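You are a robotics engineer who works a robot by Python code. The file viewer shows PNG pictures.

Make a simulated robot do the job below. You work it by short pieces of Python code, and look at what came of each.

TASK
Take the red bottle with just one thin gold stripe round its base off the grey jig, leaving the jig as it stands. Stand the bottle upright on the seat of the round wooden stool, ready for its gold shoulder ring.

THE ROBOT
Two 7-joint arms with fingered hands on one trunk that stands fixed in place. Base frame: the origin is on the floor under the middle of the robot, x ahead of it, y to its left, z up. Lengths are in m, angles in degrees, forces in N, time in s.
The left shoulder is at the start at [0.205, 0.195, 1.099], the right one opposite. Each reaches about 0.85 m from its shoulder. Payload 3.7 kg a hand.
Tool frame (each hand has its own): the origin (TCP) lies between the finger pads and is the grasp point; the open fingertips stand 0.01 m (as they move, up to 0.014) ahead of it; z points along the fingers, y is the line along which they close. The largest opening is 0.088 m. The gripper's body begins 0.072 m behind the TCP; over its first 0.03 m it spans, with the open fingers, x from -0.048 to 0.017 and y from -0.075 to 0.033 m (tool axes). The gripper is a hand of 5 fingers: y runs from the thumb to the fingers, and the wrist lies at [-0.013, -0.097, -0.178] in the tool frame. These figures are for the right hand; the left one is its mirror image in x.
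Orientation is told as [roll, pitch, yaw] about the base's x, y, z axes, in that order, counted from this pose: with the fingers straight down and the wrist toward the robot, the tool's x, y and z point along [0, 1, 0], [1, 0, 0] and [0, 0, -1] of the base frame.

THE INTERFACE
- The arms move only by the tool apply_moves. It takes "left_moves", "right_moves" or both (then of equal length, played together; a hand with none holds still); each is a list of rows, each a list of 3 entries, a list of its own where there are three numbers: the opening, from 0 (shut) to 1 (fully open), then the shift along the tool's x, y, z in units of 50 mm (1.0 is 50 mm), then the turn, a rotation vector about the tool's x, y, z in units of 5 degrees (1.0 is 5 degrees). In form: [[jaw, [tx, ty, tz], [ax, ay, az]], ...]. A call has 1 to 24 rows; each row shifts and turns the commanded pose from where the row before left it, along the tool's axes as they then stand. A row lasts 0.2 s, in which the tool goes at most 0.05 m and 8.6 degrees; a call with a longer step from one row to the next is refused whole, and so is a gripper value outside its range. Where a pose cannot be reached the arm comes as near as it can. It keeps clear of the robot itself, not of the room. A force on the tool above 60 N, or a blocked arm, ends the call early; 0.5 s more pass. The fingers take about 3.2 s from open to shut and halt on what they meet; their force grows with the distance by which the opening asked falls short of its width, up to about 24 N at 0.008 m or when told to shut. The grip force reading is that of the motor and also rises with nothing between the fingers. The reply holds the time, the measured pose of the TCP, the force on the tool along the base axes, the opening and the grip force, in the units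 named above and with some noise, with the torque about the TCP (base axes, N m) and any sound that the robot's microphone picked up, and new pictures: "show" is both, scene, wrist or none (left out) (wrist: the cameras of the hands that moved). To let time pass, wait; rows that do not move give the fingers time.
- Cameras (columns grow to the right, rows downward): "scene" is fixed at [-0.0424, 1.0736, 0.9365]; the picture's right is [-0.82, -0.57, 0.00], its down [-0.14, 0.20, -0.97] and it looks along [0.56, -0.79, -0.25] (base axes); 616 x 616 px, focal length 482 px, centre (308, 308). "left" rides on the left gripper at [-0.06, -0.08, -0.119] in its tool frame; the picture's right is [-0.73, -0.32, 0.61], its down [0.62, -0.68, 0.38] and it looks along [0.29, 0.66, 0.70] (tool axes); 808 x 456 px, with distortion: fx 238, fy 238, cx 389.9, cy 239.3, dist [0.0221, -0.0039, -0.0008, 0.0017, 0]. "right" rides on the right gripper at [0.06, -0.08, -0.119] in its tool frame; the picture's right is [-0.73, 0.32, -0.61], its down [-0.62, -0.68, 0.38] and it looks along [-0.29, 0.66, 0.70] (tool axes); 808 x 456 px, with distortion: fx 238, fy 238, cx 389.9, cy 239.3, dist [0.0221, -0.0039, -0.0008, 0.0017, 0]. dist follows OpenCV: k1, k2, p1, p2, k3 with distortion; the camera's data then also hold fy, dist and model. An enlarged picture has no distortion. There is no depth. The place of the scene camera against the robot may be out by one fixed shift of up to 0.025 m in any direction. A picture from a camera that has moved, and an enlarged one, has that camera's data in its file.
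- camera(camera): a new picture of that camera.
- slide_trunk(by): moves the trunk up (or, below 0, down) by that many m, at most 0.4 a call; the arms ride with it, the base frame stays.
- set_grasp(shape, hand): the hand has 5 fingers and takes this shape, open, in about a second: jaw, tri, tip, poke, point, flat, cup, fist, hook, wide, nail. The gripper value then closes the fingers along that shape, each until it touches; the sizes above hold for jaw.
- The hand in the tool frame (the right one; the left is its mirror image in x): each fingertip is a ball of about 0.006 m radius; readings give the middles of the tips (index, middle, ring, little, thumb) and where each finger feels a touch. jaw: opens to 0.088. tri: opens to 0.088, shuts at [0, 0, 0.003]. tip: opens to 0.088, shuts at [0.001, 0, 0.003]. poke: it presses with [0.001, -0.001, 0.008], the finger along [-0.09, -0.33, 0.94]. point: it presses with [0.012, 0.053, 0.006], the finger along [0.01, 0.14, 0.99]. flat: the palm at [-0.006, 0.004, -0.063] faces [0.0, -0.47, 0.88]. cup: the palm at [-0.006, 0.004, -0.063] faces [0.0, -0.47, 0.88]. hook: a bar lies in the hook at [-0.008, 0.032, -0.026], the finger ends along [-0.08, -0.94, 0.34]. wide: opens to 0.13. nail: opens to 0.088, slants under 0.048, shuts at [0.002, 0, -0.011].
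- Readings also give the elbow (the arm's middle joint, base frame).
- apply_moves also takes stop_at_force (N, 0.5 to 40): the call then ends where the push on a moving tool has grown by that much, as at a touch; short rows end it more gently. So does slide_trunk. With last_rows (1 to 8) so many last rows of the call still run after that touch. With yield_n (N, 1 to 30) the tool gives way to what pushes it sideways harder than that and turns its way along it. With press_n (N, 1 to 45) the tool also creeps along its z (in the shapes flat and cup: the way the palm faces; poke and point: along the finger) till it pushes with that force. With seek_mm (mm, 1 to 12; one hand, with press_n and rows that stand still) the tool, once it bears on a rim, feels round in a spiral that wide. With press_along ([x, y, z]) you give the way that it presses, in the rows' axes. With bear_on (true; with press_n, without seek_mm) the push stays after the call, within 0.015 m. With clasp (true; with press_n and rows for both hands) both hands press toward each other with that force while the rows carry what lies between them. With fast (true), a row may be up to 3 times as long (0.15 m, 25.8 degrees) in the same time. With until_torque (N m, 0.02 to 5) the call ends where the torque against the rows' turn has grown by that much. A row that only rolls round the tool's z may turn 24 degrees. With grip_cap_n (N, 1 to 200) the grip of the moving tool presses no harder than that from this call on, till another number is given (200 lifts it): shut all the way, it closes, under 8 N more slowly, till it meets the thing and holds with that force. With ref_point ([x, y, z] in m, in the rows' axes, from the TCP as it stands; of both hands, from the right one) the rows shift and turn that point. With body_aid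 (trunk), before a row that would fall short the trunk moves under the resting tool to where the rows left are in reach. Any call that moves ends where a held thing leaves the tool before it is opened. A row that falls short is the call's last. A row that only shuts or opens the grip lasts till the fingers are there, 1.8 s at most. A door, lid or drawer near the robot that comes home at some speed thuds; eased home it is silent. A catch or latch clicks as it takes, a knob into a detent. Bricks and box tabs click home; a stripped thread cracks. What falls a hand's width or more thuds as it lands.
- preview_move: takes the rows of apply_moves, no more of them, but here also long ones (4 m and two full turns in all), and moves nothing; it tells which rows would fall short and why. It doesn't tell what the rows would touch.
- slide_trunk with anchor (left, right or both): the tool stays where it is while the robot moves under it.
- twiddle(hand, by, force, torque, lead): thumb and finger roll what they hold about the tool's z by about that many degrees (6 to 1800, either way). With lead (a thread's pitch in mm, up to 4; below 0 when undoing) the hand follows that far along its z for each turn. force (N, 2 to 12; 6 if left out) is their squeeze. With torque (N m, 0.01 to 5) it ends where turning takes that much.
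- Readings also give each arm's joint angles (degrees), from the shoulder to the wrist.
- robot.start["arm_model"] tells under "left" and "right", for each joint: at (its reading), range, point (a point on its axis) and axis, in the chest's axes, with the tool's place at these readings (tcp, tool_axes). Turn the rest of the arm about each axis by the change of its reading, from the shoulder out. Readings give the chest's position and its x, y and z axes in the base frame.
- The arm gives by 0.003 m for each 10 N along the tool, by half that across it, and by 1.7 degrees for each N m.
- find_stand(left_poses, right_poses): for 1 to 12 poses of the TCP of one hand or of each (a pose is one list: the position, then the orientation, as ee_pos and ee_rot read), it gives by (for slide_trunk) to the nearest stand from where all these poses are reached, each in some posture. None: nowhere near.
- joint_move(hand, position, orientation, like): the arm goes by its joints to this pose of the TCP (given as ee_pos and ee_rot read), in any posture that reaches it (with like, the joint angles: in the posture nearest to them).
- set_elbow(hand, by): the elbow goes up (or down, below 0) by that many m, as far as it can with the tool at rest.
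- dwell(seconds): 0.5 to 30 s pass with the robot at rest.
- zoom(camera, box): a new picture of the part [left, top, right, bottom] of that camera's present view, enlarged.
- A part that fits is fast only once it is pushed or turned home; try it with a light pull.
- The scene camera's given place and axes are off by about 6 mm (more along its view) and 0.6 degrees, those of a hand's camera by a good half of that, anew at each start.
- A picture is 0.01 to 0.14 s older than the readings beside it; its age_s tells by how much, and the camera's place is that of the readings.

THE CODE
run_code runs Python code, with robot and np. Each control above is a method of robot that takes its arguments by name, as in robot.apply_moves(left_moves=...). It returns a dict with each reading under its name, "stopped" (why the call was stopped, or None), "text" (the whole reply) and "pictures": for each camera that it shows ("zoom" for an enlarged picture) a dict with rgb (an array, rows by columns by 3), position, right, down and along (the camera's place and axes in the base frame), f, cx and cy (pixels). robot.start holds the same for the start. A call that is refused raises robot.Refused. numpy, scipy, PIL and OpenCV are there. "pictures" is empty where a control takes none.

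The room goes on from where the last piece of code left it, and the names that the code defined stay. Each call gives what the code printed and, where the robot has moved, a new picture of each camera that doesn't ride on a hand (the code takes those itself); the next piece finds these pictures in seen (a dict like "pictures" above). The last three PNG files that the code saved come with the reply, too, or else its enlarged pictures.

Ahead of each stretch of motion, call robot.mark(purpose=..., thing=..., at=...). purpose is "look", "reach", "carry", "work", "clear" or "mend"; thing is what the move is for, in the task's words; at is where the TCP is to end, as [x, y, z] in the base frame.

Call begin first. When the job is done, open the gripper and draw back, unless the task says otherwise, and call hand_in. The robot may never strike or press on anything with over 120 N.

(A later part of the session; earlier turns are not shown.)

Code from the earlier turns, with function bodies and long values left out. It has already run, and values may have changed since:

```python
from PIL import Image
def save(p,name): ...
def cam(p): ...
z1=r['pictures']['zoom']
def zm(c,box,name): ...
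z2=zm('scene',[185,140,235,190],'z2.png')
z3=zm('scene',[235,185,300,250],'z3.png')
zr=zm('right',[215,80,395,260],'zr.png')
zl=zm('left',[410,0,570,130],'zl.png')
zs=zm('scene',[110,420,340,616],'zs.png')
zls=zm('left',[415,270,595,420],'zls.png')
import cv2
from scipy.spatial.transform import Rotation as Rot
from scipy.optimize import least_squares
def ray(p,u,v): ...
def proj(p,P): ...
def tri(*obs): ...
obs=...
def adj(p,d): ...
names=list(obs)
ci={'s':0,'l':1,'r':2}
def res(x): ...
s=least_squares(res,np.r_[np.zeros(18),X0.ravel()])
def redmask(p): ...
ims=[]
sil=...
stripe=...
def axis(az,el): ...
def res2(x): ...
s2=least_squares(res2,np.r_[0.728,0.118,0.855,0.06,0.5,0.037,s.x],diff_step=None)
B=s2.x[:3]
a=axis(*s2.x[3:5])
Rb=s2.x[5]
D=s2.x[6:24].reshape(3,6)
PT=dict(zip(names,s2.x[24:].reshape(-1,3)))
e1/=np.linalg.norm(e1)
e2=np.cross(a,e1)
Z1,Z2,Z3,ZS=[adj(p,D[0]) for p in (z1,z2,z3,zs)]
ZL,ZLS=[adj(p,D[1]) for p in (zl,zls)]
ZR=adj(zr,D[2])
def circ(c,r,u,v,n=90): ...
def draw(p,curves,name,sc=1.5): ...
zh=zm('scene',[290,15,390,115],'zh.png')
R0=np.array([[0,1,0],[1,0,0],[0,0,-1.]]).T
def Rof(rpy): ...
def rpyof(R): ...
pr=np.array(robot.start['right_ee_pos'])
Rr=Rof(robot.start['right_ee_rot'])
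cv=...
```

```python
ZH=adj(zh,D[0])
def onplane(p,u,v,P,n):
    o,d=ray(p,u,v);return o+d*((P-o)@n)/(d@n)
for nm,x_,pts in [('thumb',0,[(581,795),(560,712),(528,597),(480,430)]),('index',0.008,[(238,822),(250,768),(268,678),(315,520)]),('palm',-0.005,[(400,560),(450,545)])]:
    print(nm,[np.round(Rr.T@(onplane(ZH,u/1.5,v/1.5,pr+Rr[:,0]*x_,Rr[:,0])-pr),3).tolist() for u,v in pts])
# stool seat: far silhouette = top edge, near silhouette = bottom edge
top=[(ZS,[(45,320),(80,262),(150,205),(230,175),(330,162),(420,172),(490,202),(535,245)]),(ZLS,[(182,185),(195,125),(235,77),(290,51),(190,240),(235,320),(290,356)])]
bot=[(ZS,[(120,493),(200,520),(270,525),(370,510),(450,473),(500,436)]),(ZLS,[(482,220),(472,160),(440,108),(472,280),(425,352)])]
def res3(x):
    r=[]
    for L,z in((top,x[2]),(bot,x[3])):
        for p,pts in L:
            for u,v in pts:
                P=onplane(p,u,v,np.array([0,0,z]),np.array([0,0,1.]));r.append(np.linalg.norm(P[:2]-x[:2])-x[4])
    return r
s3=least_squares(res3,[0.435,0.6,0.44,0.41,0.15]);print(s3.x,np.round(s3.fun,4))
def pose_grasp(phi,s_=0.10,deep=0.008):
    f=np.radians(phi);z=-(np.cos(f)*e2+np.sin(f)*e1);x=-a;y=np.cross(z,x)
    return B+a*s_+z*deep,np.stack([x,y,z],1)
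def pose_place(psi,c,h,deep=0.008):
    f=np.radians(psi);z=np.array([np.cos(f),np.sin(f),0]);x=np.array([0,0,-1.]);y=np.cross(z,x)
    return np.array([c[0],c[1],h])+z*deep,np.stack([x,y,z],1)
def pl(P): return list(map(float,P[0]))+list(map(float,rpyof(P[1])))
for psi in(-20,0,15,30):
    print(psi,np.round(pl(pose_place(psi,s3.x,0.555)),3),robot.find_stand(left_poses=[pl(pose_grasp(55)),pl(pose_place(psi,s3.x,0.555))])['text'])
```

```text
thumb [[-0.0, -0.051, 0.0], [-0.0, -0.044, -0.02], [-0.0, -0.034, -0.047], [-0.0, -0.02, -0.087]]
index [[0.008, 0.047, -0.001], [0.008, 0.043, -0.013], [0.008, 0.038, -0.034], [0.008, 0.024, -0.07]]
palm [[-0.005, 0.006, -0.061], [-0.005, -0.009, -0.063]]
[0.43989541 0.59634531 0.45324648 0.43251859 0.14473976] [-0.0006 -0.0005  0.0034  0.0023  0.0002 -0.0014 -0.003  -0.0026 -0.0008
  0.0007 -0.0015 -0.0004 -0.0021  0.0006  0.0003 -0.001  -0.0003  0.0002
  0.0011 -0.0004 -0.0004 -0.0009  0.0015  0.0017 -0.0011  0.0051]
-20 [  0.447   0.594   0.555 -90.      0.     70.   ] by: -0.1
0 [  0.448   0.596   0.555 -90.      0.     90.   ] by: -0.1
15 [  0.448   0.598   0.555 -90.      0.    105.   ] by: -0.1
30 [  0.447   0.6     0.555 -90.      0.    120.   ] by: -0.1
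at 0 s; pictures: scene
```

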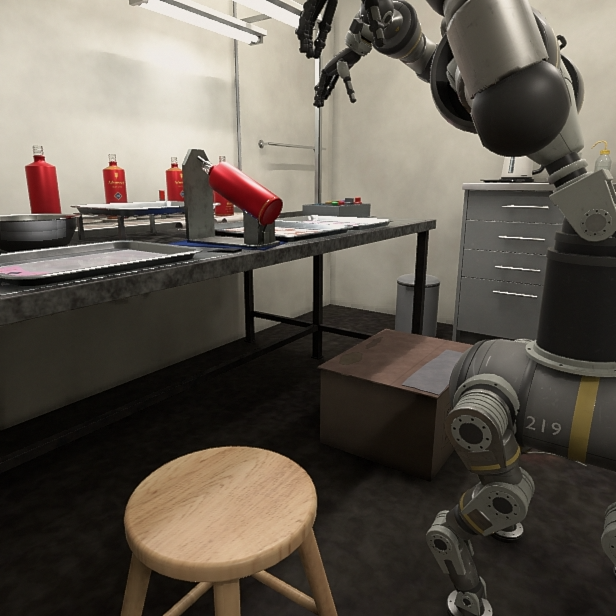

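```python
AM=robot.start['arm_model']['left']
q_at=np.array(AM['at']);rng=np.array(AM['range']);pts_=np.array(AM['point']);axs=np.array(AM['axis'])
def chest(r): return np.array(r['chest position']),np.array(r['chest axes']).T
CH=chest(robot.start)
def fk(q,CH=CH,full=False):
    R=np.eye(3);t=np.zeros(3);J=[]
    for i in range(7):
        J.append(CH[0]+CH[1]@(R@pts_[i]+t))
        Ri=Rot.from_rotvec(axs[i]*np.radians(q[i]-q_at[i])).as_matrix()
        t=R@(pts_[i]-Ri@pts_[i])+t;R=R@Ri
    p=CH[0]+CH[1]@(R@np.array(AM['tcp'])+t);Rt=CH[1]@R@np.array(AM['tool_axes']).T
    return (p,Rt,np.array(J)) if full else (p,Rt)
print(fk(q_at,full=True))
def ik(P,q0,CH=CH,w=0.0005):
    def f(q):
        p,R=fk(q,CH);return np.r_[(p-P[0])*10,Rot.from_matrix(R@P[1].T).as_rotvec()*2,(q-q0)*w,(q-rng.mean(1))*w*0.3]
    s=least_squares(f,np.clip(q0,rng[:,0]+.5,rng[:,1]-.5),bounds=(rng[:,0],rng[:,1]))
    return s.x,np.linalg.norm(s.fun[:3])/10,np.degrees(np.linalg.norm(s.fun[3:6])/2)
def interp(P,Q,t):
    rv=Rot.from_matrix(Q[1]@P[1].T).as_rotvec();return P[0]+(Q[0]-P[0])*t,Rot.from_rotvec(rv*t).as_matrix()@P[1]
P0=(np.array(robot.start['left_ee_pos']),Rof(robot.start['left_ee_rot']))
for phi in(15,30,45,60,75):
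    G=pose_grasp(phi);q=q_at.copy()
    for t in np.linspace(0.1,1,10): q,e,er=ik(interp(P0,G,t),q)
    print(phi,np.round(q),round(e,4),np.round(fk(q,full=True)[2][[3,5]],3).tolist(),'turn',np.degrees(Rot.from_matrix(G[1]@P0[1].T).magnitude()))
    for psi in(0,30):
        Pp=pose_place(psi,s3.x,0.566);q2=q.copy()
        for t in np.linspace(0.1,1,10): q2,e,er=ik(interp(G,Pp,t),q2,(CH[0]+np.array([0.05,0,-0.08])*t,CH[1]))
        print('    ',psi,np.round(q2),round(e,4),round(er,1),np.round(fk(q2,(CH[0]+[0.05,0,-0.08],CH[1]),full=True)[2][[3,5]],3).tolist())
```

```text
(array([0.32010447, 0.45597025, 1.0954205 ]), array([[ 5.92910000e-04,  1.00001603e+00, -5.25500000e-05],
       [ 9.99999910e-01, -6.22730000e-04, -2.19910000e-04],
       [-1.24940000e-04, -5.25100000e-05, -1.00001611e+00]]), array([[0.204745  , 0.124896  , 1.098998  ],
       [0.204759  , 0.194896  , 1.098998  ],
       [0.16689832, 0.27910368, 1.06103453],
       [0.08701397, 0.49052021, 0.99719918],
       [0.12830781, 0.50321287, 1.09039656],
       [0.22327374, 0.46859536, 1.27325858],
       [0.25634294, 0.46858712, 1.22935346]]))
15 [-62. 147.  90.  91.  51. -89. 157.] 0.0226 [[0.499, 0.351, 1.077], [0.687, 0.107, 1.063]] turn 94.2657438550029
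     0 [ 11.   7.  55.  71. -26.  35. 133.] 0.0 0.0 [[0.155, 0.257, 0.706], [0.27, 0.499, 0.554]]
     30 [ 36. -12.  81.  80. -38.  24. 119.] 0.0 0.0 [[0.285, 0.156, 0.689], [0.341, 0.428, 0.554]]
30 [-59. 147.  87.  87.  61. -77. 154.] 0.0011 [[0.5, 0.351, 1.092], [0.705, 0.121, 1.07]] turn 93.2397788231235
     0 [  9.   8.  51.  71. -18.  34. 128.] 0.0 0.0 [[0.146, 0.265, 0.711], [0.27, 0.499, 0.554]]
     30 [ 36. -12.  81.  80. -38.  23. 119.] 0.0 0.0 [[0.284, 0.156, 0.689], [0.341, 0.428, 0.554]]
45 [-39. 147.  54.  88.  85. -43. 152.] 0.0 [[0.487, 0.356, 1.177], [0.706, 0.171, 1.064]] turn 94.05956986407065
     0 [  7.  10.  48.  71. -10.  33. 123.] 0.0 0.0 [[0.137, 0.273, 0.716], [0.27, 0.499, 0.554]]
     30 [ 36. -12.  81.  80. -38.  23. 119.] 0.0 0.0 [[0.284, 0.156, 0.688], [0.341, 0.428, 0.554]]
60 [-40. 143.  51.  85. 106. -28. 129.] 0.0 [[0.477, 0.375, 1.17], [0.713, 0.218, 1.047]] turn 96.67550737330507
     0 [  4.  13.  41.  71.   4.  33. 114.] 0.0 0.0 [[0.124, 0.29, 0.726], [0.27, 0.499, 0.554]]
     30 [ 36. -12.  81.  80. -37.  23. 119.] 0.0 0.0 [[0.284, 0.156, 0.688], [0.341, 0.428, 0.554]]
75 [-49. 139.  60.  80. 135. -28.  94.] 0.0 [[0.47, 0.396, 1.127], [0.725, 0.259, 1.019]] turn 100.93964725181922
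     0 [-66. 104.   0.  98. 141.  85.  87.] 0.06 17.4 [[0.329, 0.518, 0.979], [0.284, 0.503, 0.674]]
     30 [-66. 104.   8. 105. 164.  88.  83.] 0.0625 18.9 [[0.333, 0.517, 0.978], [0.321, 0.46, 0.675]]
at 0 s; pictures: none, as the robot has not moved
```

```python
def ik_el(P,q0,el,CH=CH):
    def f(q):
        p,R,J=fk(q,CH,True);return np.r_[(p-P[0])*10,Rot.from_matrix(R@P[1].T).as_rotvec()*2,(J[3]-el)*0.05]
    s=least_squares(f,np.clip(q0,rng[:,0]+.5,rng[:,1]-.5),bounds=(rng[:,0],rng[:,1]),xtol=1e-12,ftol=1e-12,gtol=1e-12)
    return s.x,np.linalg.norm(s.fun[:3])/10,np.degrees(np.linalg.norm(s.fun[3:6])/2)
for phi in(30,45,60,75,90):
  for el in([0.4,0.45,1.0],[0.4,0.35,0.85]):
    q,e,er=ik_el(pose_grasp(phi),np.array([40,40,10,85,110,-60,20.]),np.array(el))
    print(phi,np.round(q),round(e,4),round(er,1),np.round(fk(q,full=True)[2][[3,5]],3).tolist())
def rows_from(P,poses,jaws):
    rows=[];p,R=P
    if np.isscalar(jaws): jaws=[jaws]*len(poses)
    for (p2,R2),j in zip(poses,jaws):
        rows.append([float(j),(R.T@(p2-p)/0.05).tolist(),(np.degrees(Rot.from_matrix(R.T@R2).as_rotvec())/5).tolist()]);p,R=p2,R2
    return rows
for phi in(45,60,75):
    G=pose_grasp(phi);Pre=(G[0]-G[1][:,2]*0.09,G[1])
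    ps=[interp(P0,Pre,t) for t in np.linspace(0,1,15)[1:]]+[interp(Pre,G,t) for t in(.33,.66,1)]
    r=robot.preview_move(left_moves=rows_from(P0,ps,1));print(phi,r['text']);print(r.keys())
```

```text
30 [105.  31. -70.  86.  47. -89. 145.] 0.0 0.0 [[0.496, 0.341, 1.024], [0.706, 0.12, 1.07]]
30 [  85.   17.  -35.   86.   20. -103.  125.] 0.0 0.0 [[0.48, 0.274, 0.928], [0.706, 0.12, 1.07]]
45 [103.  37. -68.  88.  58. -75. 139.] 0.0 0.0 [[0.477, 0.372, 1.019], [0.706, 0.171, 1.064]]
45 [ 82.  20. -29.  88.  33. -94. 121.] 0.0 0.0 [[0.466, 0.297, 0.917], [0.706, 0.171, 1.064]]
60 [101.  41. -66.  85.  72. -62. 128.] 0.0 0.0 [[0.46, 0.392, 1.013], [0.713, 0.218, 1.047]]
60 [ 79.  23. -24.  85.  47. -86. 114.] 0.0 0.0 [[0.453, 0.312, 0.909], [0.713, 0.218, 1.047]]
75 [ 99.  43. -67.  80.  93. -51. 110.] 0.0 0.0 [[0.451, 0.401, 1.009], [0.725, 0.259, 1.019]]
75 [ 77.  24. -20.  80.  63. -79. 103.] 0.0 0.0 [[0.445, 0.319, 0.904], [0.725, 0.259, 1.019]]
90 [ 99.  42. -70.  70. 121. -48.  85.] 0.0 0.0 [[0.453, 0.397, 1.005], [0.743, 0.291, 0.984]]
90 [ 78.  24. -19.  70.  80. -75.  90.] 0.0 0.0 [[0.446, 0.321, 0.905], [0.743, 0.291, 0.984]]
45 every row is in reach
left fingertips at the last pose, as now bent (base frame): [[0.833, 0.156, 0.87], [0.822, 0.155, 0.862], [0.808, 0.157, 0.858], [0.79, 0.165, 0.863], [0.799, 0.084, 0.93]]
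dict_keys(['stopped', 'text', 'every row is in reach', 'left fingertips at the last pose, as now bent (base frame)', 'pictures'])
60 every row is in reach
left fingertips at the last pose, as now bent (base frame): [[0.837, 0.144, 0.866], [0.825, 0.143, 0.858], [0.812, 0.145, 0.853], [0.795, 0.157, 0.855], [0.794, 0.093, 0.939]]
dict_keys(['stopped', 'text', 'every row is in reach', 'left fingertips at the last pose, as now bent (base frame)', 'pictures'])
75 every row is in reach
left fingertips at the last pose, as now bent (base frame): [[0.839, 0.132, 0.864], [0.827, 0.13, 0.856], [0.814, 0.132, 0.85], [0.799, 0.146, 0.849], [0.79, 0.104, 0.945]]
dict_keys(['stopped', 'text', 'every row is in reach', 'left fingertips at the last pose, as now bent (base frame)', 'pictures'])
at 0 s; pictures: scene
```

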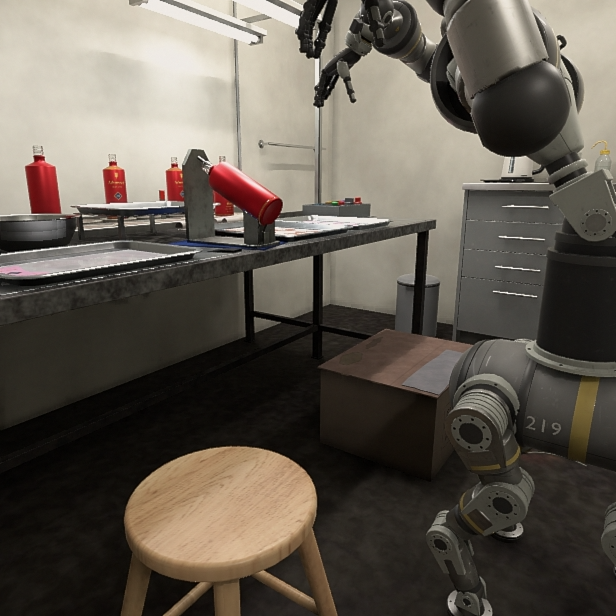

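```python
G=pose_grasp(68)
robot.mark(purpose='reach',thing='red bottle with one thin gold stripe',at=[round(float(v),3) for v in G[0]])
r=robot.slide_trunk(by=-0.10)
r=robot.set_grasp(shape='wide',hand='left');print(r['text'])
def cur(r): return np.array(r['left_ee_pos']),Rof(r['left_ee_rot'])
last=r
r1=robot.camera(camera='right')['pictures']['right'];save(r1,'r1.png')
l1=robot.camera(camera='left')['pictures']['left'];save(l1,'l1.png')
```

```text
time_s: 2.7
left_ee_pos: [0.3197, 0.4565, 0.9951]
left_ee_rot: [-0.2, 0.2, 0.0]
left_wrist_force: [-0.6, -0.6, -0.3]
left_wrist_torque: [-0.01, -0.02, 0.04]
left_gripper_width: 0.1186
left_grip_force: 0.1
left_shape: wide
left_fingertips: [[-0.0053, 0.067, -0.0079], [0.0092, 0.0693, -0.0088], [0.0224, 0.0678, -0.0109], [0.0377, 0.0624, -0.0282], [0.0008, -0.0704, -0.0117]]
left_joint angles: [-10.9, 45.5, 128.7, 128.9, 116.7, -111.7, 1.5]
left_elbow: [0.0722, 0.4506, 0.9031]
right_ee_pos: [0.6079, 0.0159, 1.0046]
right_ee_rot: [-0.3, 0.0, -0.1]
right_wrist_force: [0.5, -0.2, -0.4]
right_wrist_torque: [0.02, -0.01, 0.04]
right_gripper_width: 0.0879
right_grip_force: 0.1
right_shape: jaw
right_fingertips: [[0.005, 0.0484, 0.0017], [-0.009, 0.0507, 0.0034], [-0.0238, 0.0493, 0.0004], [-0.0364, 0.0481, -0.0165], [-0.001, -0.05, 0.0013]]
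right_joint angles: [154.1, 19.7, -66.2, 122.1, -100.8, 114.2, -84.4]
right_elbow: [0.5819, -0.2831, 1.0864]
trunk travel left (down, up): [-0.024, 0.391]
chest position: [0.2581, -0.0001, 1.0091]
chest axes: [[0.6469, 0.0, -0.7626], [0.0, 1.0, 0.0], [0.7626, 0.0, 0.6469]]
at 3 s; pictures: scene, r1.png, l1.png
```

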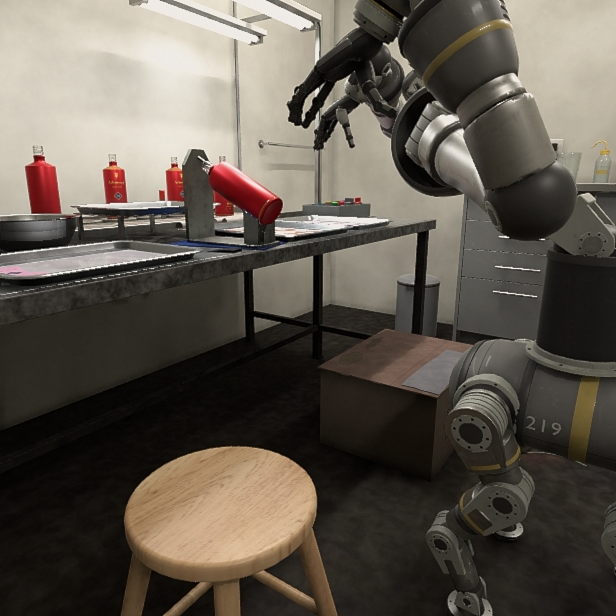

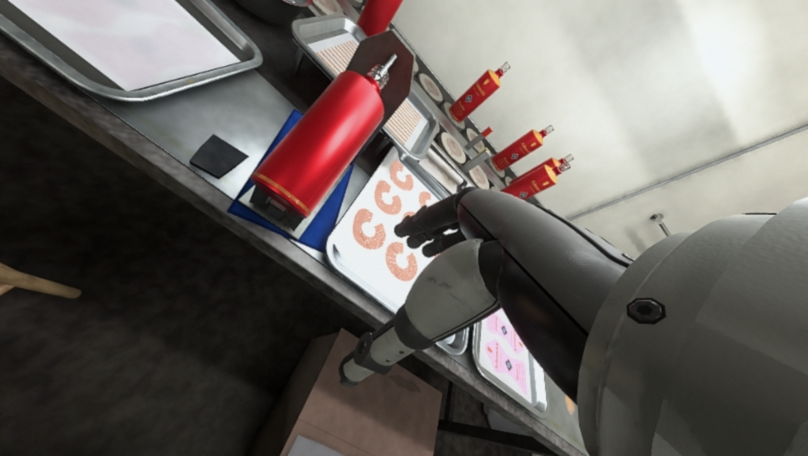

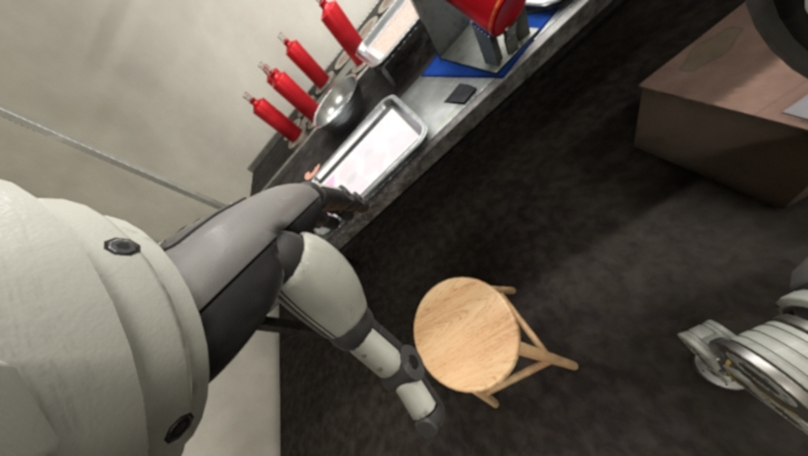

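```python
CH2=chest(last);P0=cur(last)
def about(P,c,rv):
    Rm=Rot.from_rotvec(rv).as_matrix();return c+Rm@(P[0]-c),Rm@P[1]
def shift(P,d): return P[0]+np.array(d),P[1]
piv=B+a*0.22
for phi in(68,80):
  G=pose_grasp(phi);Pre=shift(G,-G[1][:,2]*0.085)
  L=shift(about(G,piv,e1*np.radians(3)),e2*0.004);O=shift(L,L[1][:,0]*0.05)
  for psi in(-35,-20,0,20):
    Pp=pose_place(psi,s3.x,0.566)
    M=(np.array([0.56,0.42,0.92]),interp(O,Pp,0.7)[1])
    ps=[Pre,G,L,O,M,shift(Pp,[0,0,0.1]),Pp,shift(Pp,[0,0,-0.015]),shift(Pp,-Pp[1][:,2]*0.08+[0,0,0.03])]
    r=robot.preview_move(left_moves=rows_from(P0,ps,1));print(phi,psi,r['text'].split('left fingertips')[0])
zr1=zm('right',[225,30,425,245],'zr1.png')
cv=[circ(B+a*s_,r_,e1,e2) for s_,r_ in [(-0.011,Rb-0.003),(0,Rb),(0.171,Rb),(0.2,0.0155),(0.227,0.0135)]]
draw(adj(zr1,D[2]),cv,'zr1.png')
zls1=zm('left',[400,265,590,410],'zls1.png')
ex,ey,ez=np.eye(3)
draw(adj(zls1,D[1]),[circ(np.r_[s3.x[:2],z],s3.x[4],ex,ey) for z in s3.x[2:4]],'zls1.png')
```

```text
68 -35 every row is in reach

68 -20 left hand would fall short: row 5 (row 5: joint 4 at its end (1 is at the shoulder); short by 0.126 m and 18.0 degrees; another posture of the arm reaches the last pose; with body_aid the robot looks for a place from which the rows are in reach)

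68 0 left hand would fall short: row 5, 6, 7, 8, 9 (row 5: joint 4 at its end (1 is at the shoulder); short by 0.177 m and 30.0 degrees; another posture of the arm reaches the last pose; with body_aid the robot looks for a place from which the rows are in reach)

68 20 left hand would fall short: row 5, 6, 7, 8, 9 (row 5: joint 4 at its end (1 is at the shoulder); short by 0.193 m and 38.0 degrees; another posture of the arm reaches the last pose; with body_aid the robot looks for a place from which the rows are in reach)

80 -35 every row is in reach

80 -20 every row is in reach

80 0 left hand would fall short: row 5, 6 (row 5: joint 4 at its end (1 is at the shoulder); short by 0.149 m and 27.0 degrees; another posture of the arm reaches the last pose; with body_aid the robot looks for a place from which the rows are in reach)

80 20 left hand would fall short: row 5, 6, 7, 8, 9 (row 5: joint 4 at its end (1 is at the shoulder); short by 0.179 m and 38.0 degrees; another posture of the arm reaches the last pose; with body_aid the robot looks for a place from which the rows are in reach)

zr1.png (455, 808, 3) {'position': [0.529, 0.0762, 1.1248], 'right': [0.3227, -0.7246, 0.6089], 'down': [-0.6819, -0.6242, -0.3813], 'along': [0.6564, -0.2923, -0.6956], 'f': 512.3, 'cx': 542.5, 'cy': 442.9, 'age_s': 0.027}
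zls1.png (455, 808, 3) {'position': [0.2412, 0.3976, 1.1148], 'right': [-0.3253, -0.7271, -0.6045], 'down': [-0.6814, 0.6235, -0.3832], 'along': [0.6556, 0.2873, -0.6984], 'f': 753.3, 'cx': 77.2, 'cy': -80.5, 'age_s': 0.033}
at 3 s; pictures: scene, zr1.png, zls1.png
```

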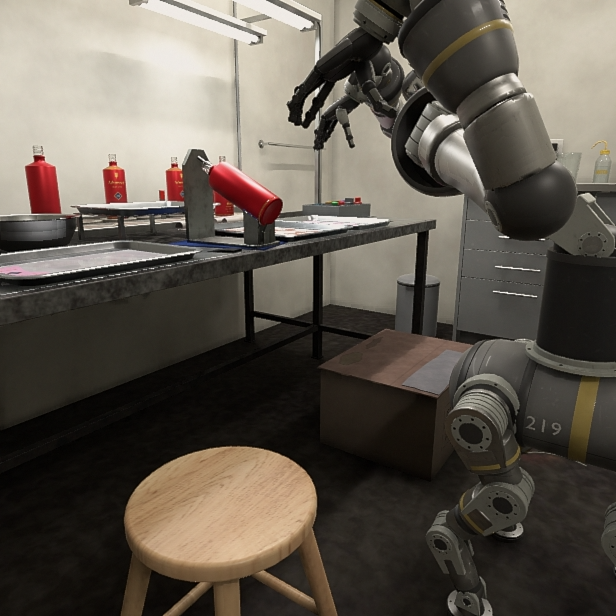

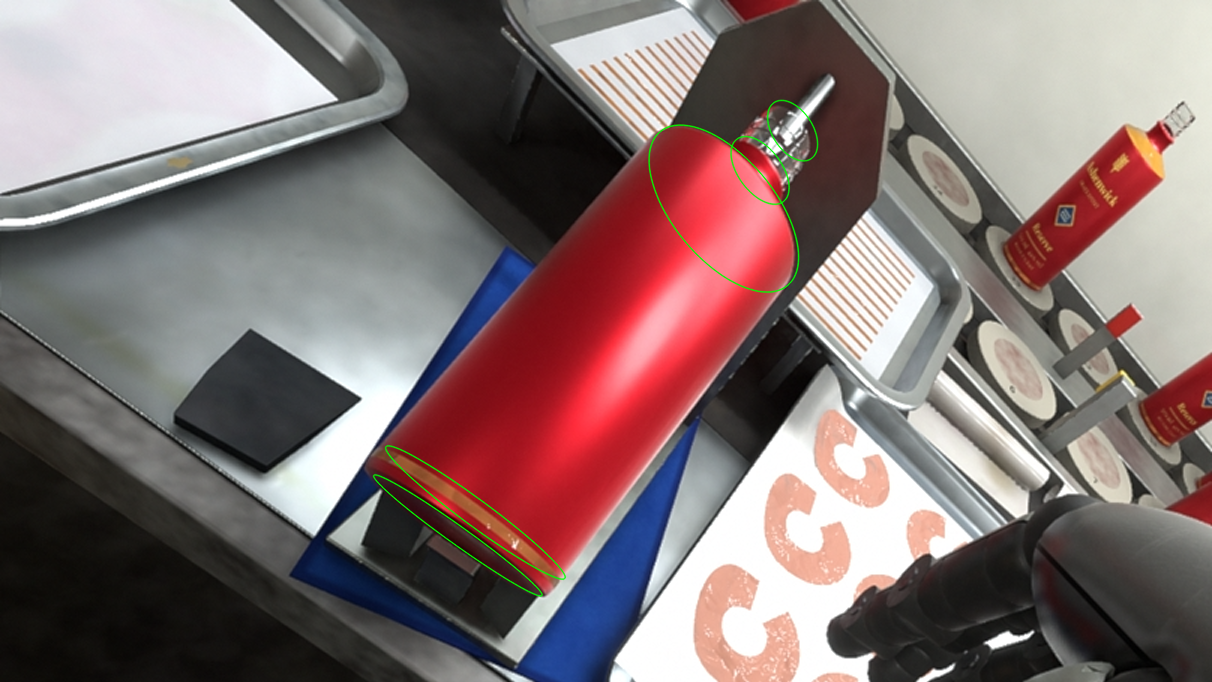

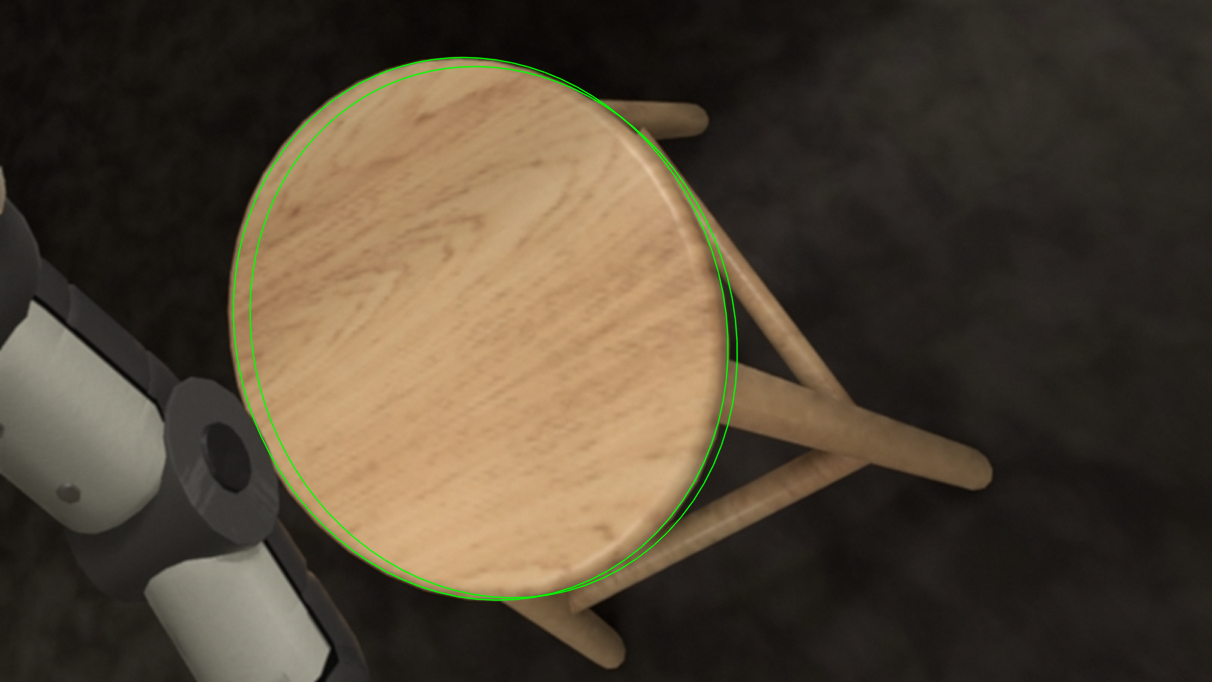

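```python
PHI=75
G=pose_grasp(PHI,0.100,0.010);Pre=shift(G,-G[1][:,2]*0.07)
def bez(c,t):
    c=[np.array(k,float) for k in c]
    while len(c)>1: c=[c[i]*(1-t)+c[i+1]*t for i in range(len(c)-1)]
    return c[0]
def ease(n,k=3):
    v=np.array([min(1,(i+1)/k,(n-i)/k) for i in range(n)]);return np.cumsum(v)/v.sum()
def chk(rows): return max(np.linalg.norm(r[1]) for r in rows)*50,max(np.linalg.norm(r[2]) for r in rows)*5
ts=ease(19)
ps=[(bez([P0[0],[0.52,0.44,0.995],Pre[0]-G[1][:,2]*0.14,Pre[0]],t),interp(P0,Pre,min(1,t/0.9))[1]) for t in ts]
rows=rows_from(P0,ps,1);print(chk(rows))
L=shift(about(G,piv,e1*np.radians(3)),e2*0.004);O=shift(L,L[1][:,0]*0.05)
Pp=pose_place(-25,s3.x,0.566)
M=(np.array([0.64,0.48,0.93]),interp(O,Pp,0.55)[1])
pv=robot.preview_move(left_moves=rows_from(P0,ps[1::2]+[Pre,G,L,O,M,shift(Pp,[0,0,0.1]),Pp,shift(Pp,[0,0,-0.015])],1));print(pv['text'])
pv2=robot.preview_move(left_moves=rows);print(pv2['text'])
if 'every row' in pv['text'] and 'every row' in pv2['text']:
    robot.mark(purpose='reach',thing='red bottle with one thin gold stripe',at=[round(float(v),3) for v in G[0]])
    last=robot.apply_moves(left_moves=rows,show='wrist');print(last['text']);print(pl(Pre))
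    l2=last['pictures']['left'];draw(l2,cv,'l2.png')
    zr2=zm('right',[150,20,425,245],'zr2.png')
    zs2=zm('scene',[150,110,310,270],'zs2.png')
```

```text
(np.float64(38.825140896925845), np.float64(6.592068577568023))
every row is in reach
left fingertips at the last pose, as now bent (base frame): [[0.469, 0.659, 0.557], [0.469, 0.663, 0.543], [0.466, 0.664, 0.529], [0.449, 0.663, 0.514], [0.407, 0.535, 0.552]]
every row is in reach
left fingertips at the last pose, as now bent (base frame): [[0.834, 0.211, 0.867], [0.823, 0.213, 0.858], [0.81, 0.215, 0.852], [0.79, 0.227, 0.855], [0.766, 0.174, 0.983]]
time_s: 7.2
left_ee_pos: [0.8, 0.1828, 0.9193]
left_ee_rot: [-64.5, 57.4, 33.1]
left_wrist_force: [0.6, 0.8, -0.3]
left_wrist_torque: [0.04, -0.02, 0.02]
left_gripper_width: 0.1301
left_grip_force: 0.0
left_shape: wide
left_fingertips: [[-0.0045, 0.0711, -0.0127], [0.0089, 0.0713, -0.0115], [0.0224, 0.0721, -0.014], [0.0384, 0.0658, -0.0319], [-0.0005, -0.071, -0.0133]]
left_joint angles: [-42.9, 116.9, 100.9, 99.5, 105.9, -54.8, 115.9]
left_elbow: [0.448, 0.4791, 0.9909]
right_ee_pos: [0.6079, 0.0159, 1.0044]
right_ee_rot: [-0.3, 0.0, -0.1]
right_wrist_force: [0.3, 0.6, 0.1]
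right_wrist_torque: [0.04, -0.02, 0.01]
right_gripper_width: 0.0879
right_grip_force: 0.0
right_shape: jaw
right_fingertips: [[0.005, 0.0484, 0.0017], [-0.009, 0.0507, 0.0034], [-0.0238, 0.0493, 0.0004], [-0.0364, 0.0481, -0.0165], [-0.001, -0.05, 0.0013]]
right_joint angles: [154.3, 19.7, -66.1, 122.1, -100.7, 114.3, -84.4]
right_elbow: [0.5806, -0.2824, 1.0872]
left joints allow a turn about the tool's z of: [60.0, -100.0]
trunk travel left (down, up): [-0.024, 0.391]
chest position: [0.2604, -0.0005, 1.0086]
chest axes: [[0.6453, 0.0, -0.764], [0.0, 1.0, 0.0], [0.764, 0.0, 0.6453]]
[0.8003043786962238, 0.18324270727077635, 0.9187185972533533, -64.86486579627889, 57.7549237039843, 32.87134071597273]
zr2.png (455, 808, 3) {'position': [0.529, 0.0762, 1.1246], 'right': [0.3229, -0.7246, 0.6089], 'down': [-0.682, -0.6242, -0.3811], 'along': [0.6562, -0.2923, -0.6956], 'f': 490.0, 'cx': 611.6, 'cy': 443.3, 'age_s': 0.048}
zs2.png (616, 616, 3) {'position': [-0.0424, 1.0736, 0.9365], 'right': [-0.8194, -0.5732, 0.0], 'down': [-0.1429, 0.2042, -0.9684], 'along': [0.5551, -0.7935, -0.2493], 'f': 1856.0, 'cx': 608.3, 'cy': 762.3, 'age_s': 0.09}
at 7 s; pictures: scene, l2.png, zr2.png, zs2.png
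```

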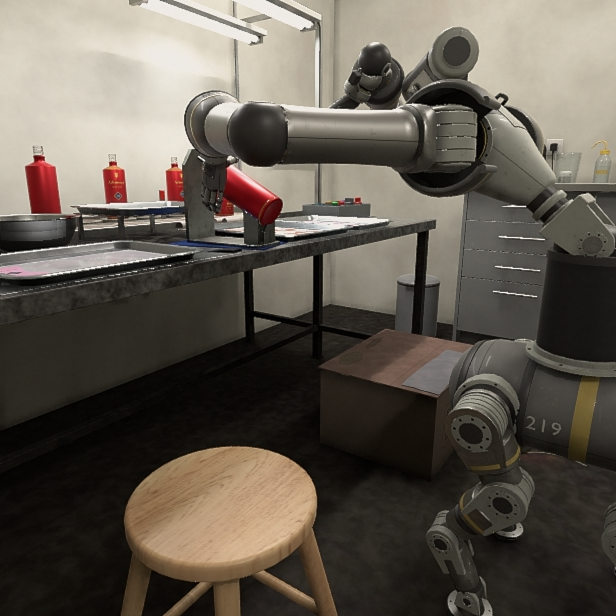

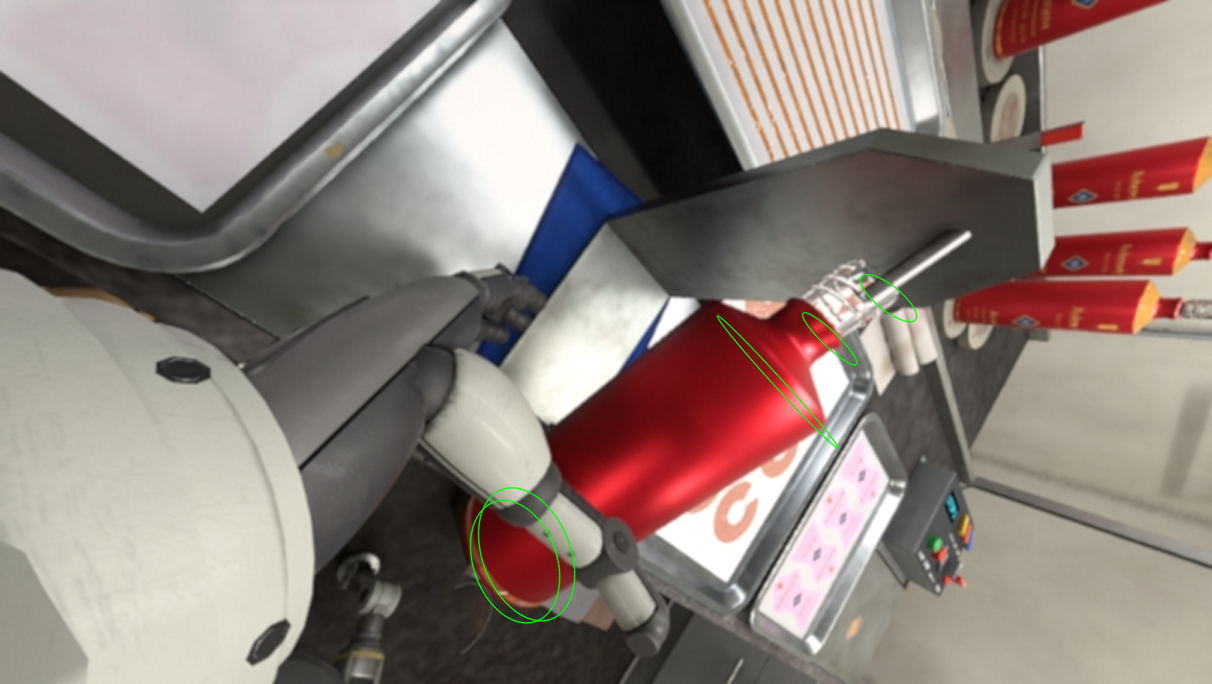

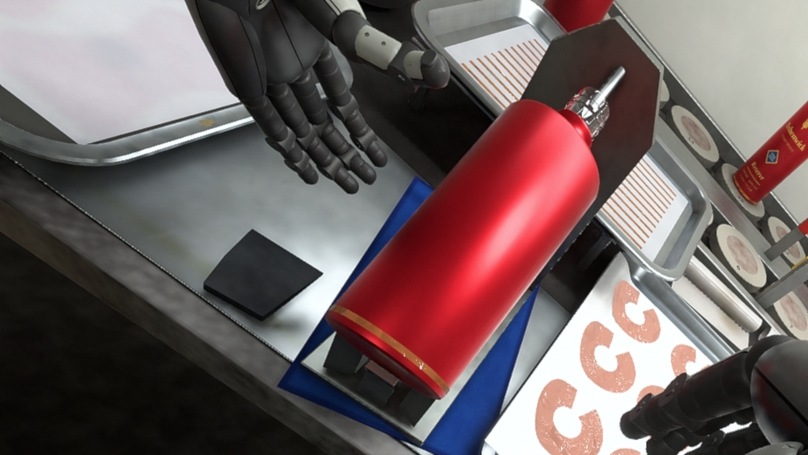

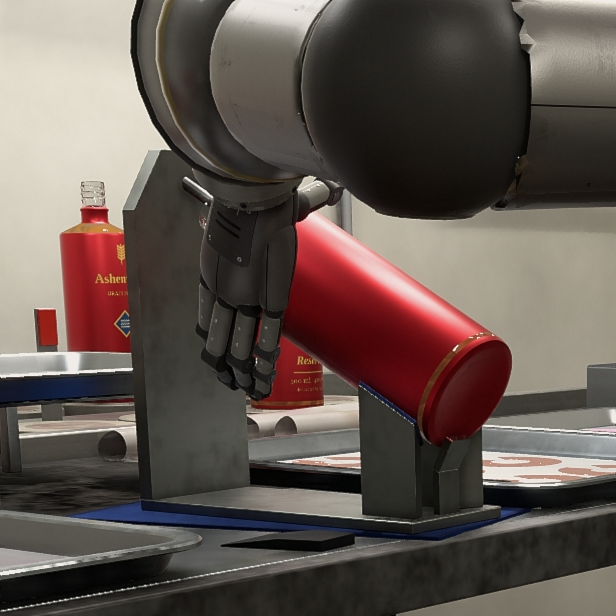

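```python
zl2=zm('left',[500,70,720,240],'zl2.png')
zl3=zm('left',[300,80,620,420],'zl3.png')
for p,n in((zl2,'zl2.png'),(zl3,'zl3.png'),(zr2,'zr2.png')): draw(p,[],n)
```

```text
zl2.png (455, 808, 3) {'position': [0.7955, 0.2763, 1.0425], 'right': [0.6034, -0.6331, 0.4848], 'down': [-0.7775, -0.6024, 0.1808], 'along': [0.1775, -0.486, -0.8558], 'f': 647.2, 'cx': -177.0, 'cy': 452.5, 'age_s': 0.021}
zl3.png (455, 808, 3) {'position': [0.7955, 0.2763, 1.0425], 'right': [0.6034, -0.6331, 0.4848], 'down': [-0.7775, -0.6024, 0.1808], 'along': [0.1775, -0.486, -0.8558], 'f': 322.2, 'cx': 312.2, 'cy': 213.0, 'age_s': 0.021}
at 7 s; pictures: zl2.png, zl3.png, zr2.png
```

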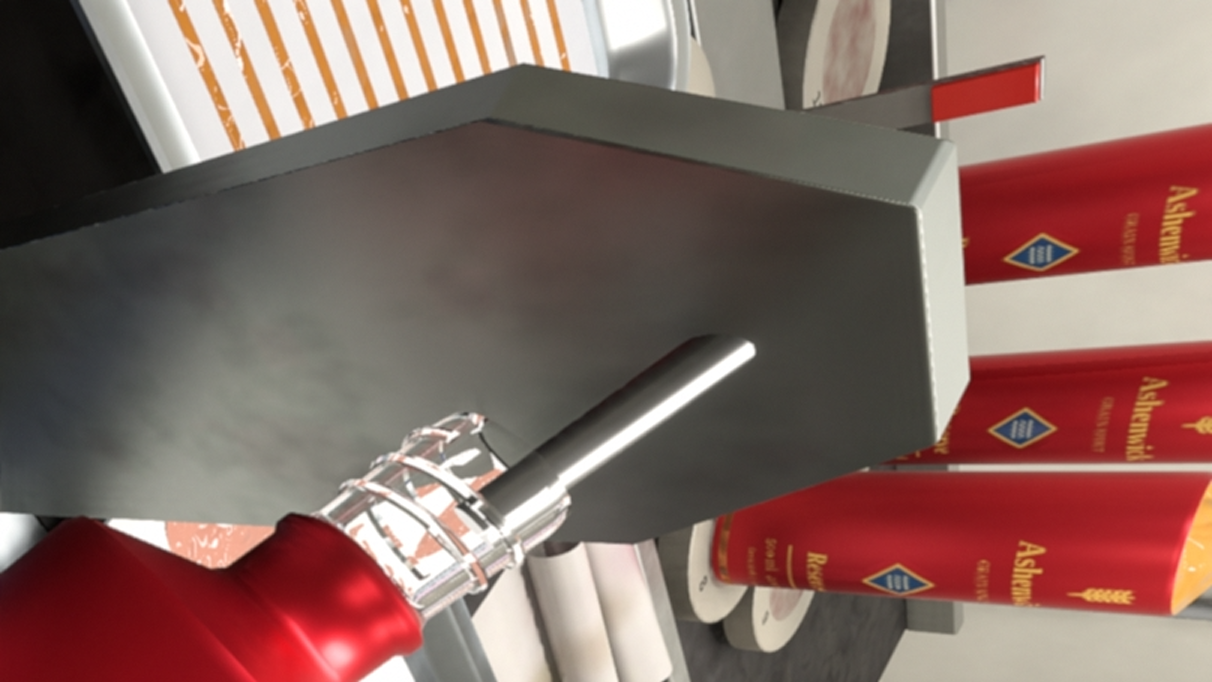

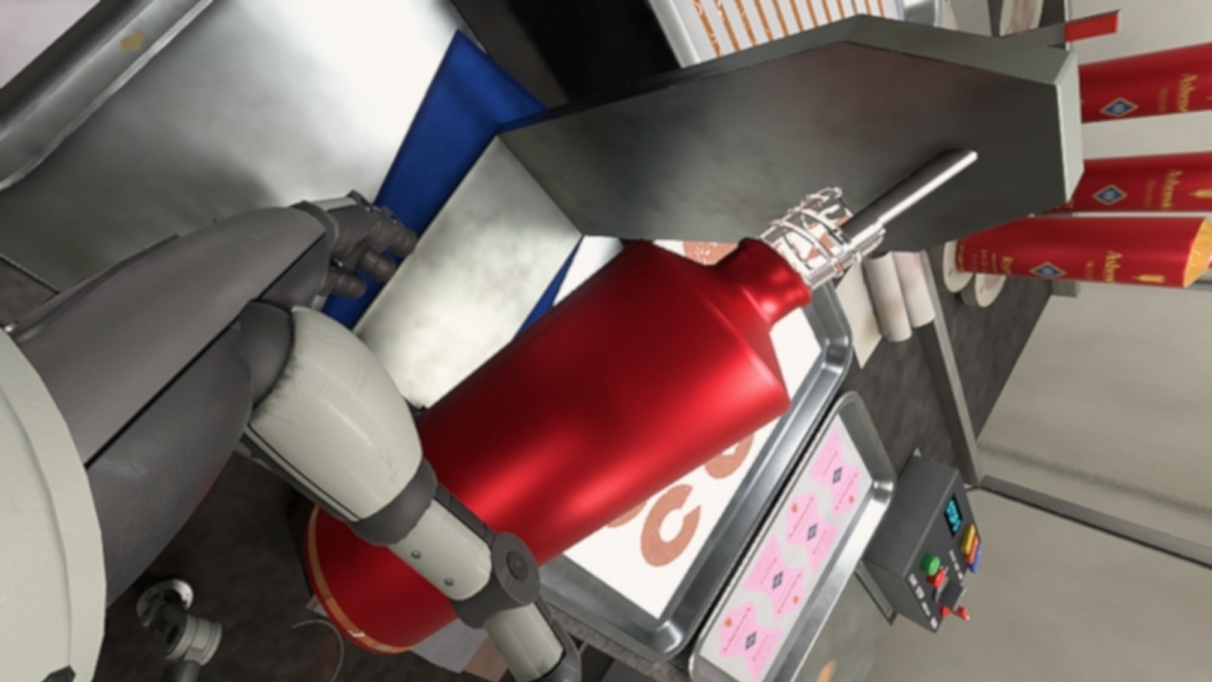

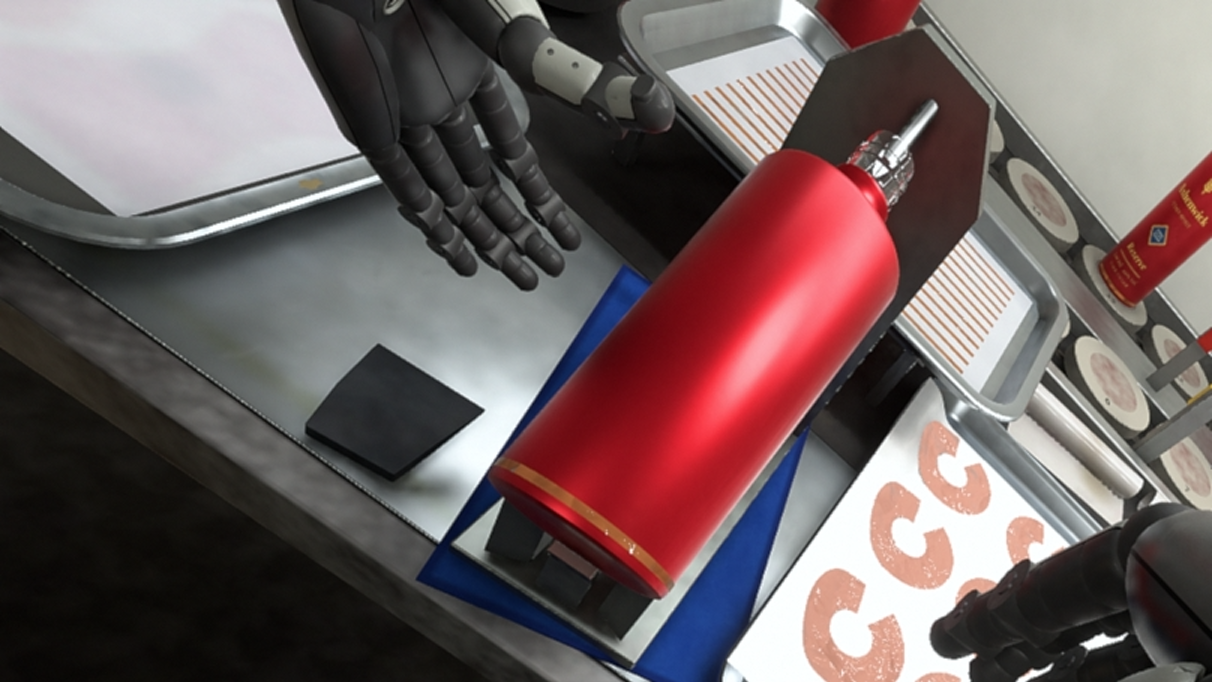

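```python
def adj(p,d):   # mount error in the camera's own axes
    q=dict(p);C=np.stack([p['right'],p['down'],p['along']],1);R=C@Rot.from_rotvec(d[3:]).as_matrix()
    q['position']=np.array(p['position'])+C@d[:3];q['right'],q['down'],q['along']=R.T
    return q
def ad(n,c,p,u,v): obs.setdefault(n,[]).append((c,p,u/1.5,v/1.5))
obs.pop('mouth');obs.pop('bot')
ad('pin','l',zl2,724,347);ad('topL','l',zl2,917,208);ad('topR','l',zl2,938,442);ad('chL','l',zl2,487,119)
ad('bFL','l',zl3,497,136);ad('clothF','l',zl3,459,29)
ad('pin','r',zr2,930,108);ad('topL','r',zr2,919,28);ad('topR','r',zr2,989,107);ad('chL','r',zr2,828,59);ad('bNL','r',zr2,452,543);ad('bNR','r',zr2,634,668)
ad('clothN','r',zr2,416,578);ad('clothF','r',zr2,625,265);ad('sq1','r',zr2,393,476);ad('sTL','r',zr2,548,551);ad('sTR','r',zr2,590,581)
ad('chR','r',zr2,977,220);ad('chR','l',zl2,634,543)
names=list(obs)
X0=np.array([tri(*[o[1:] for o in obs[n]])[0] for n in names])
sil+= [('l',zl3,[(430,406),(530,328),(622,252),(540,564),(660,493),(775,419)]),('r',zr2,[(503,454),(630,311),(755,168),(678,576),(790,434),(890,303)])]
stripe+=[('r',zr2,[(520,464),(580,500),(640,548)]),('l',zl3,[(317,540),(334,593),(370,635)])]
Pc=cur(last);tips=[Pc[0]+Pc[1]@np.array(t) for t in last['left_fingertips']]
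tipobs=[('r',zr2,tips[0],568,237),('r',zr2,tips[1],552,264),('r',zr2,tips[2],526,278),('r',zr2,tips[3],465,265),('r',zr2,tips[4],654,112)]
rt=[pr+Rr@np.array(t) for t in robot.start['right_fingertips']]
tipobs+=[('s',zh,rt[4],581,795),('s',zh,rt[0],238,824)]
def res4(x):
    D=x[6:24].reshape(3,6);r=list(res2(x))
    for c,p,P,u,v in tipobs: r+=list((proj(adj(p,D[ci[c]]),P)[0]-[u/1.5,v/1.5])/p['f']/(0.005 if c=='r' else 0.0015))
    return np.array(r)
s4=least_squares(res4,np.r_[s2.x[:6],np.zeros(18),X0.ravel()],loss='soft_l1',max_nfev=60)
B=s4.x[:3];a=axis(*s4.x[3:5]);Rb=s4.x[5];D=s4.x[6:24].reshape(3,6);PT=dict(zip(names,s4.x[24:].reshape(-1,3)))
print(B,np.degrees(s4.x[3:5]),Rb,s4.cost);print(np.round(D,4))
e1=np.cross([0,0,1],a);e1/=np.linalg.norm(e1);e2=np.cross(a,e1)
for n in names: print(n,np.round(PT[n],4),np.round([(PT[n]-B)@k for k in (a,e1,e2)],4))
prof=[(-0.011,Rb-0.003),(0,Rb),(0.171,Rb),(0.2,0.0155),(0.226,0.0135)]
cv=[circ(B+a*s_,r_,e1,e2) for s_,r_ in prof]
tc=[circ(t,0.006,a,e1) for t in tips]
draw(adj(zl3,D[1]),cv+tc,'a.png');draw(adj(zr2,D[2]),cv+tc,'b.png');draw(adj(zs2,D[0]),cv+[circ(t,0.006,a,e2) for t in tips],'c.png')
```

```text
[0.72473367 0.1209913  0.85156442] [ 3.38303202 28.43970117] 0.03955277153303014 28.691568471114408
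[[ 0.0009  0.0103  0.007  -0.0074  0.0104 -0.0014]
 [ 0.0013  0.005  -0.0014  0.0012 -0.0021 -0.0042]
 [ 0.0011 -0.      0.0006 -0.0038 -0.0057  0.004 ]]
pin [0.9517 0.1346 0.9809] [2.616e-01 2.000e-04 5.500e-03]
topL [0.949  0.1568 1.0018] [0.2702 0.0225 0.0245]
topR [0.9518 0.1134 1.0019] [ 0.2705 -0.0209  0.0245]
chL [0.9474 0.1847 0.9618] [ 0.2513  0.0505 -0.0107]
bNL [0.7248 0.1701 0.7694] [-0.0365  0.049  -0.0736]
bNR [0.7307 0.0715 0.7686] [-0.0369 -0.0498 -0.0744]
bFL [0.9485 0.1837 0.7693] [ 0.1605  0.0494 -0.1805]
sTL [0.7234 0.1312 0.8175] [-0.0169  0.0103 -0.0296]
sTR [0.7247 0.1104 0.8173] [-0.0169 -0.0106 -0.0298]
cradle [0.7738 0.1618 0.8533] [ 0.046   0.0378 -0.023 ]
clothN [0.7042 0.17   0.7608] [-0.0587  0.0501 -0.0715]
clothF [0.9759 0.2421 0.7606] [ 0.1834  0.1061 -0.2028]
clothR [0.7452 0.0207 0.7605] [-0.0306 -0.1013 -0.087 ]
sq1 [0.7374 0.2104 0.7665] [-0.0248  0.0885 -0.0833]
stool [0.4327 0.6012 0.4317] [-0.4314  0.4966 -0.2439]
chR [0.9541 0.0851 0.962 ] [ 0.2521 -0.0493 -0.011 ]
at 7 s; pictures: a.png, b.png, c.png
```

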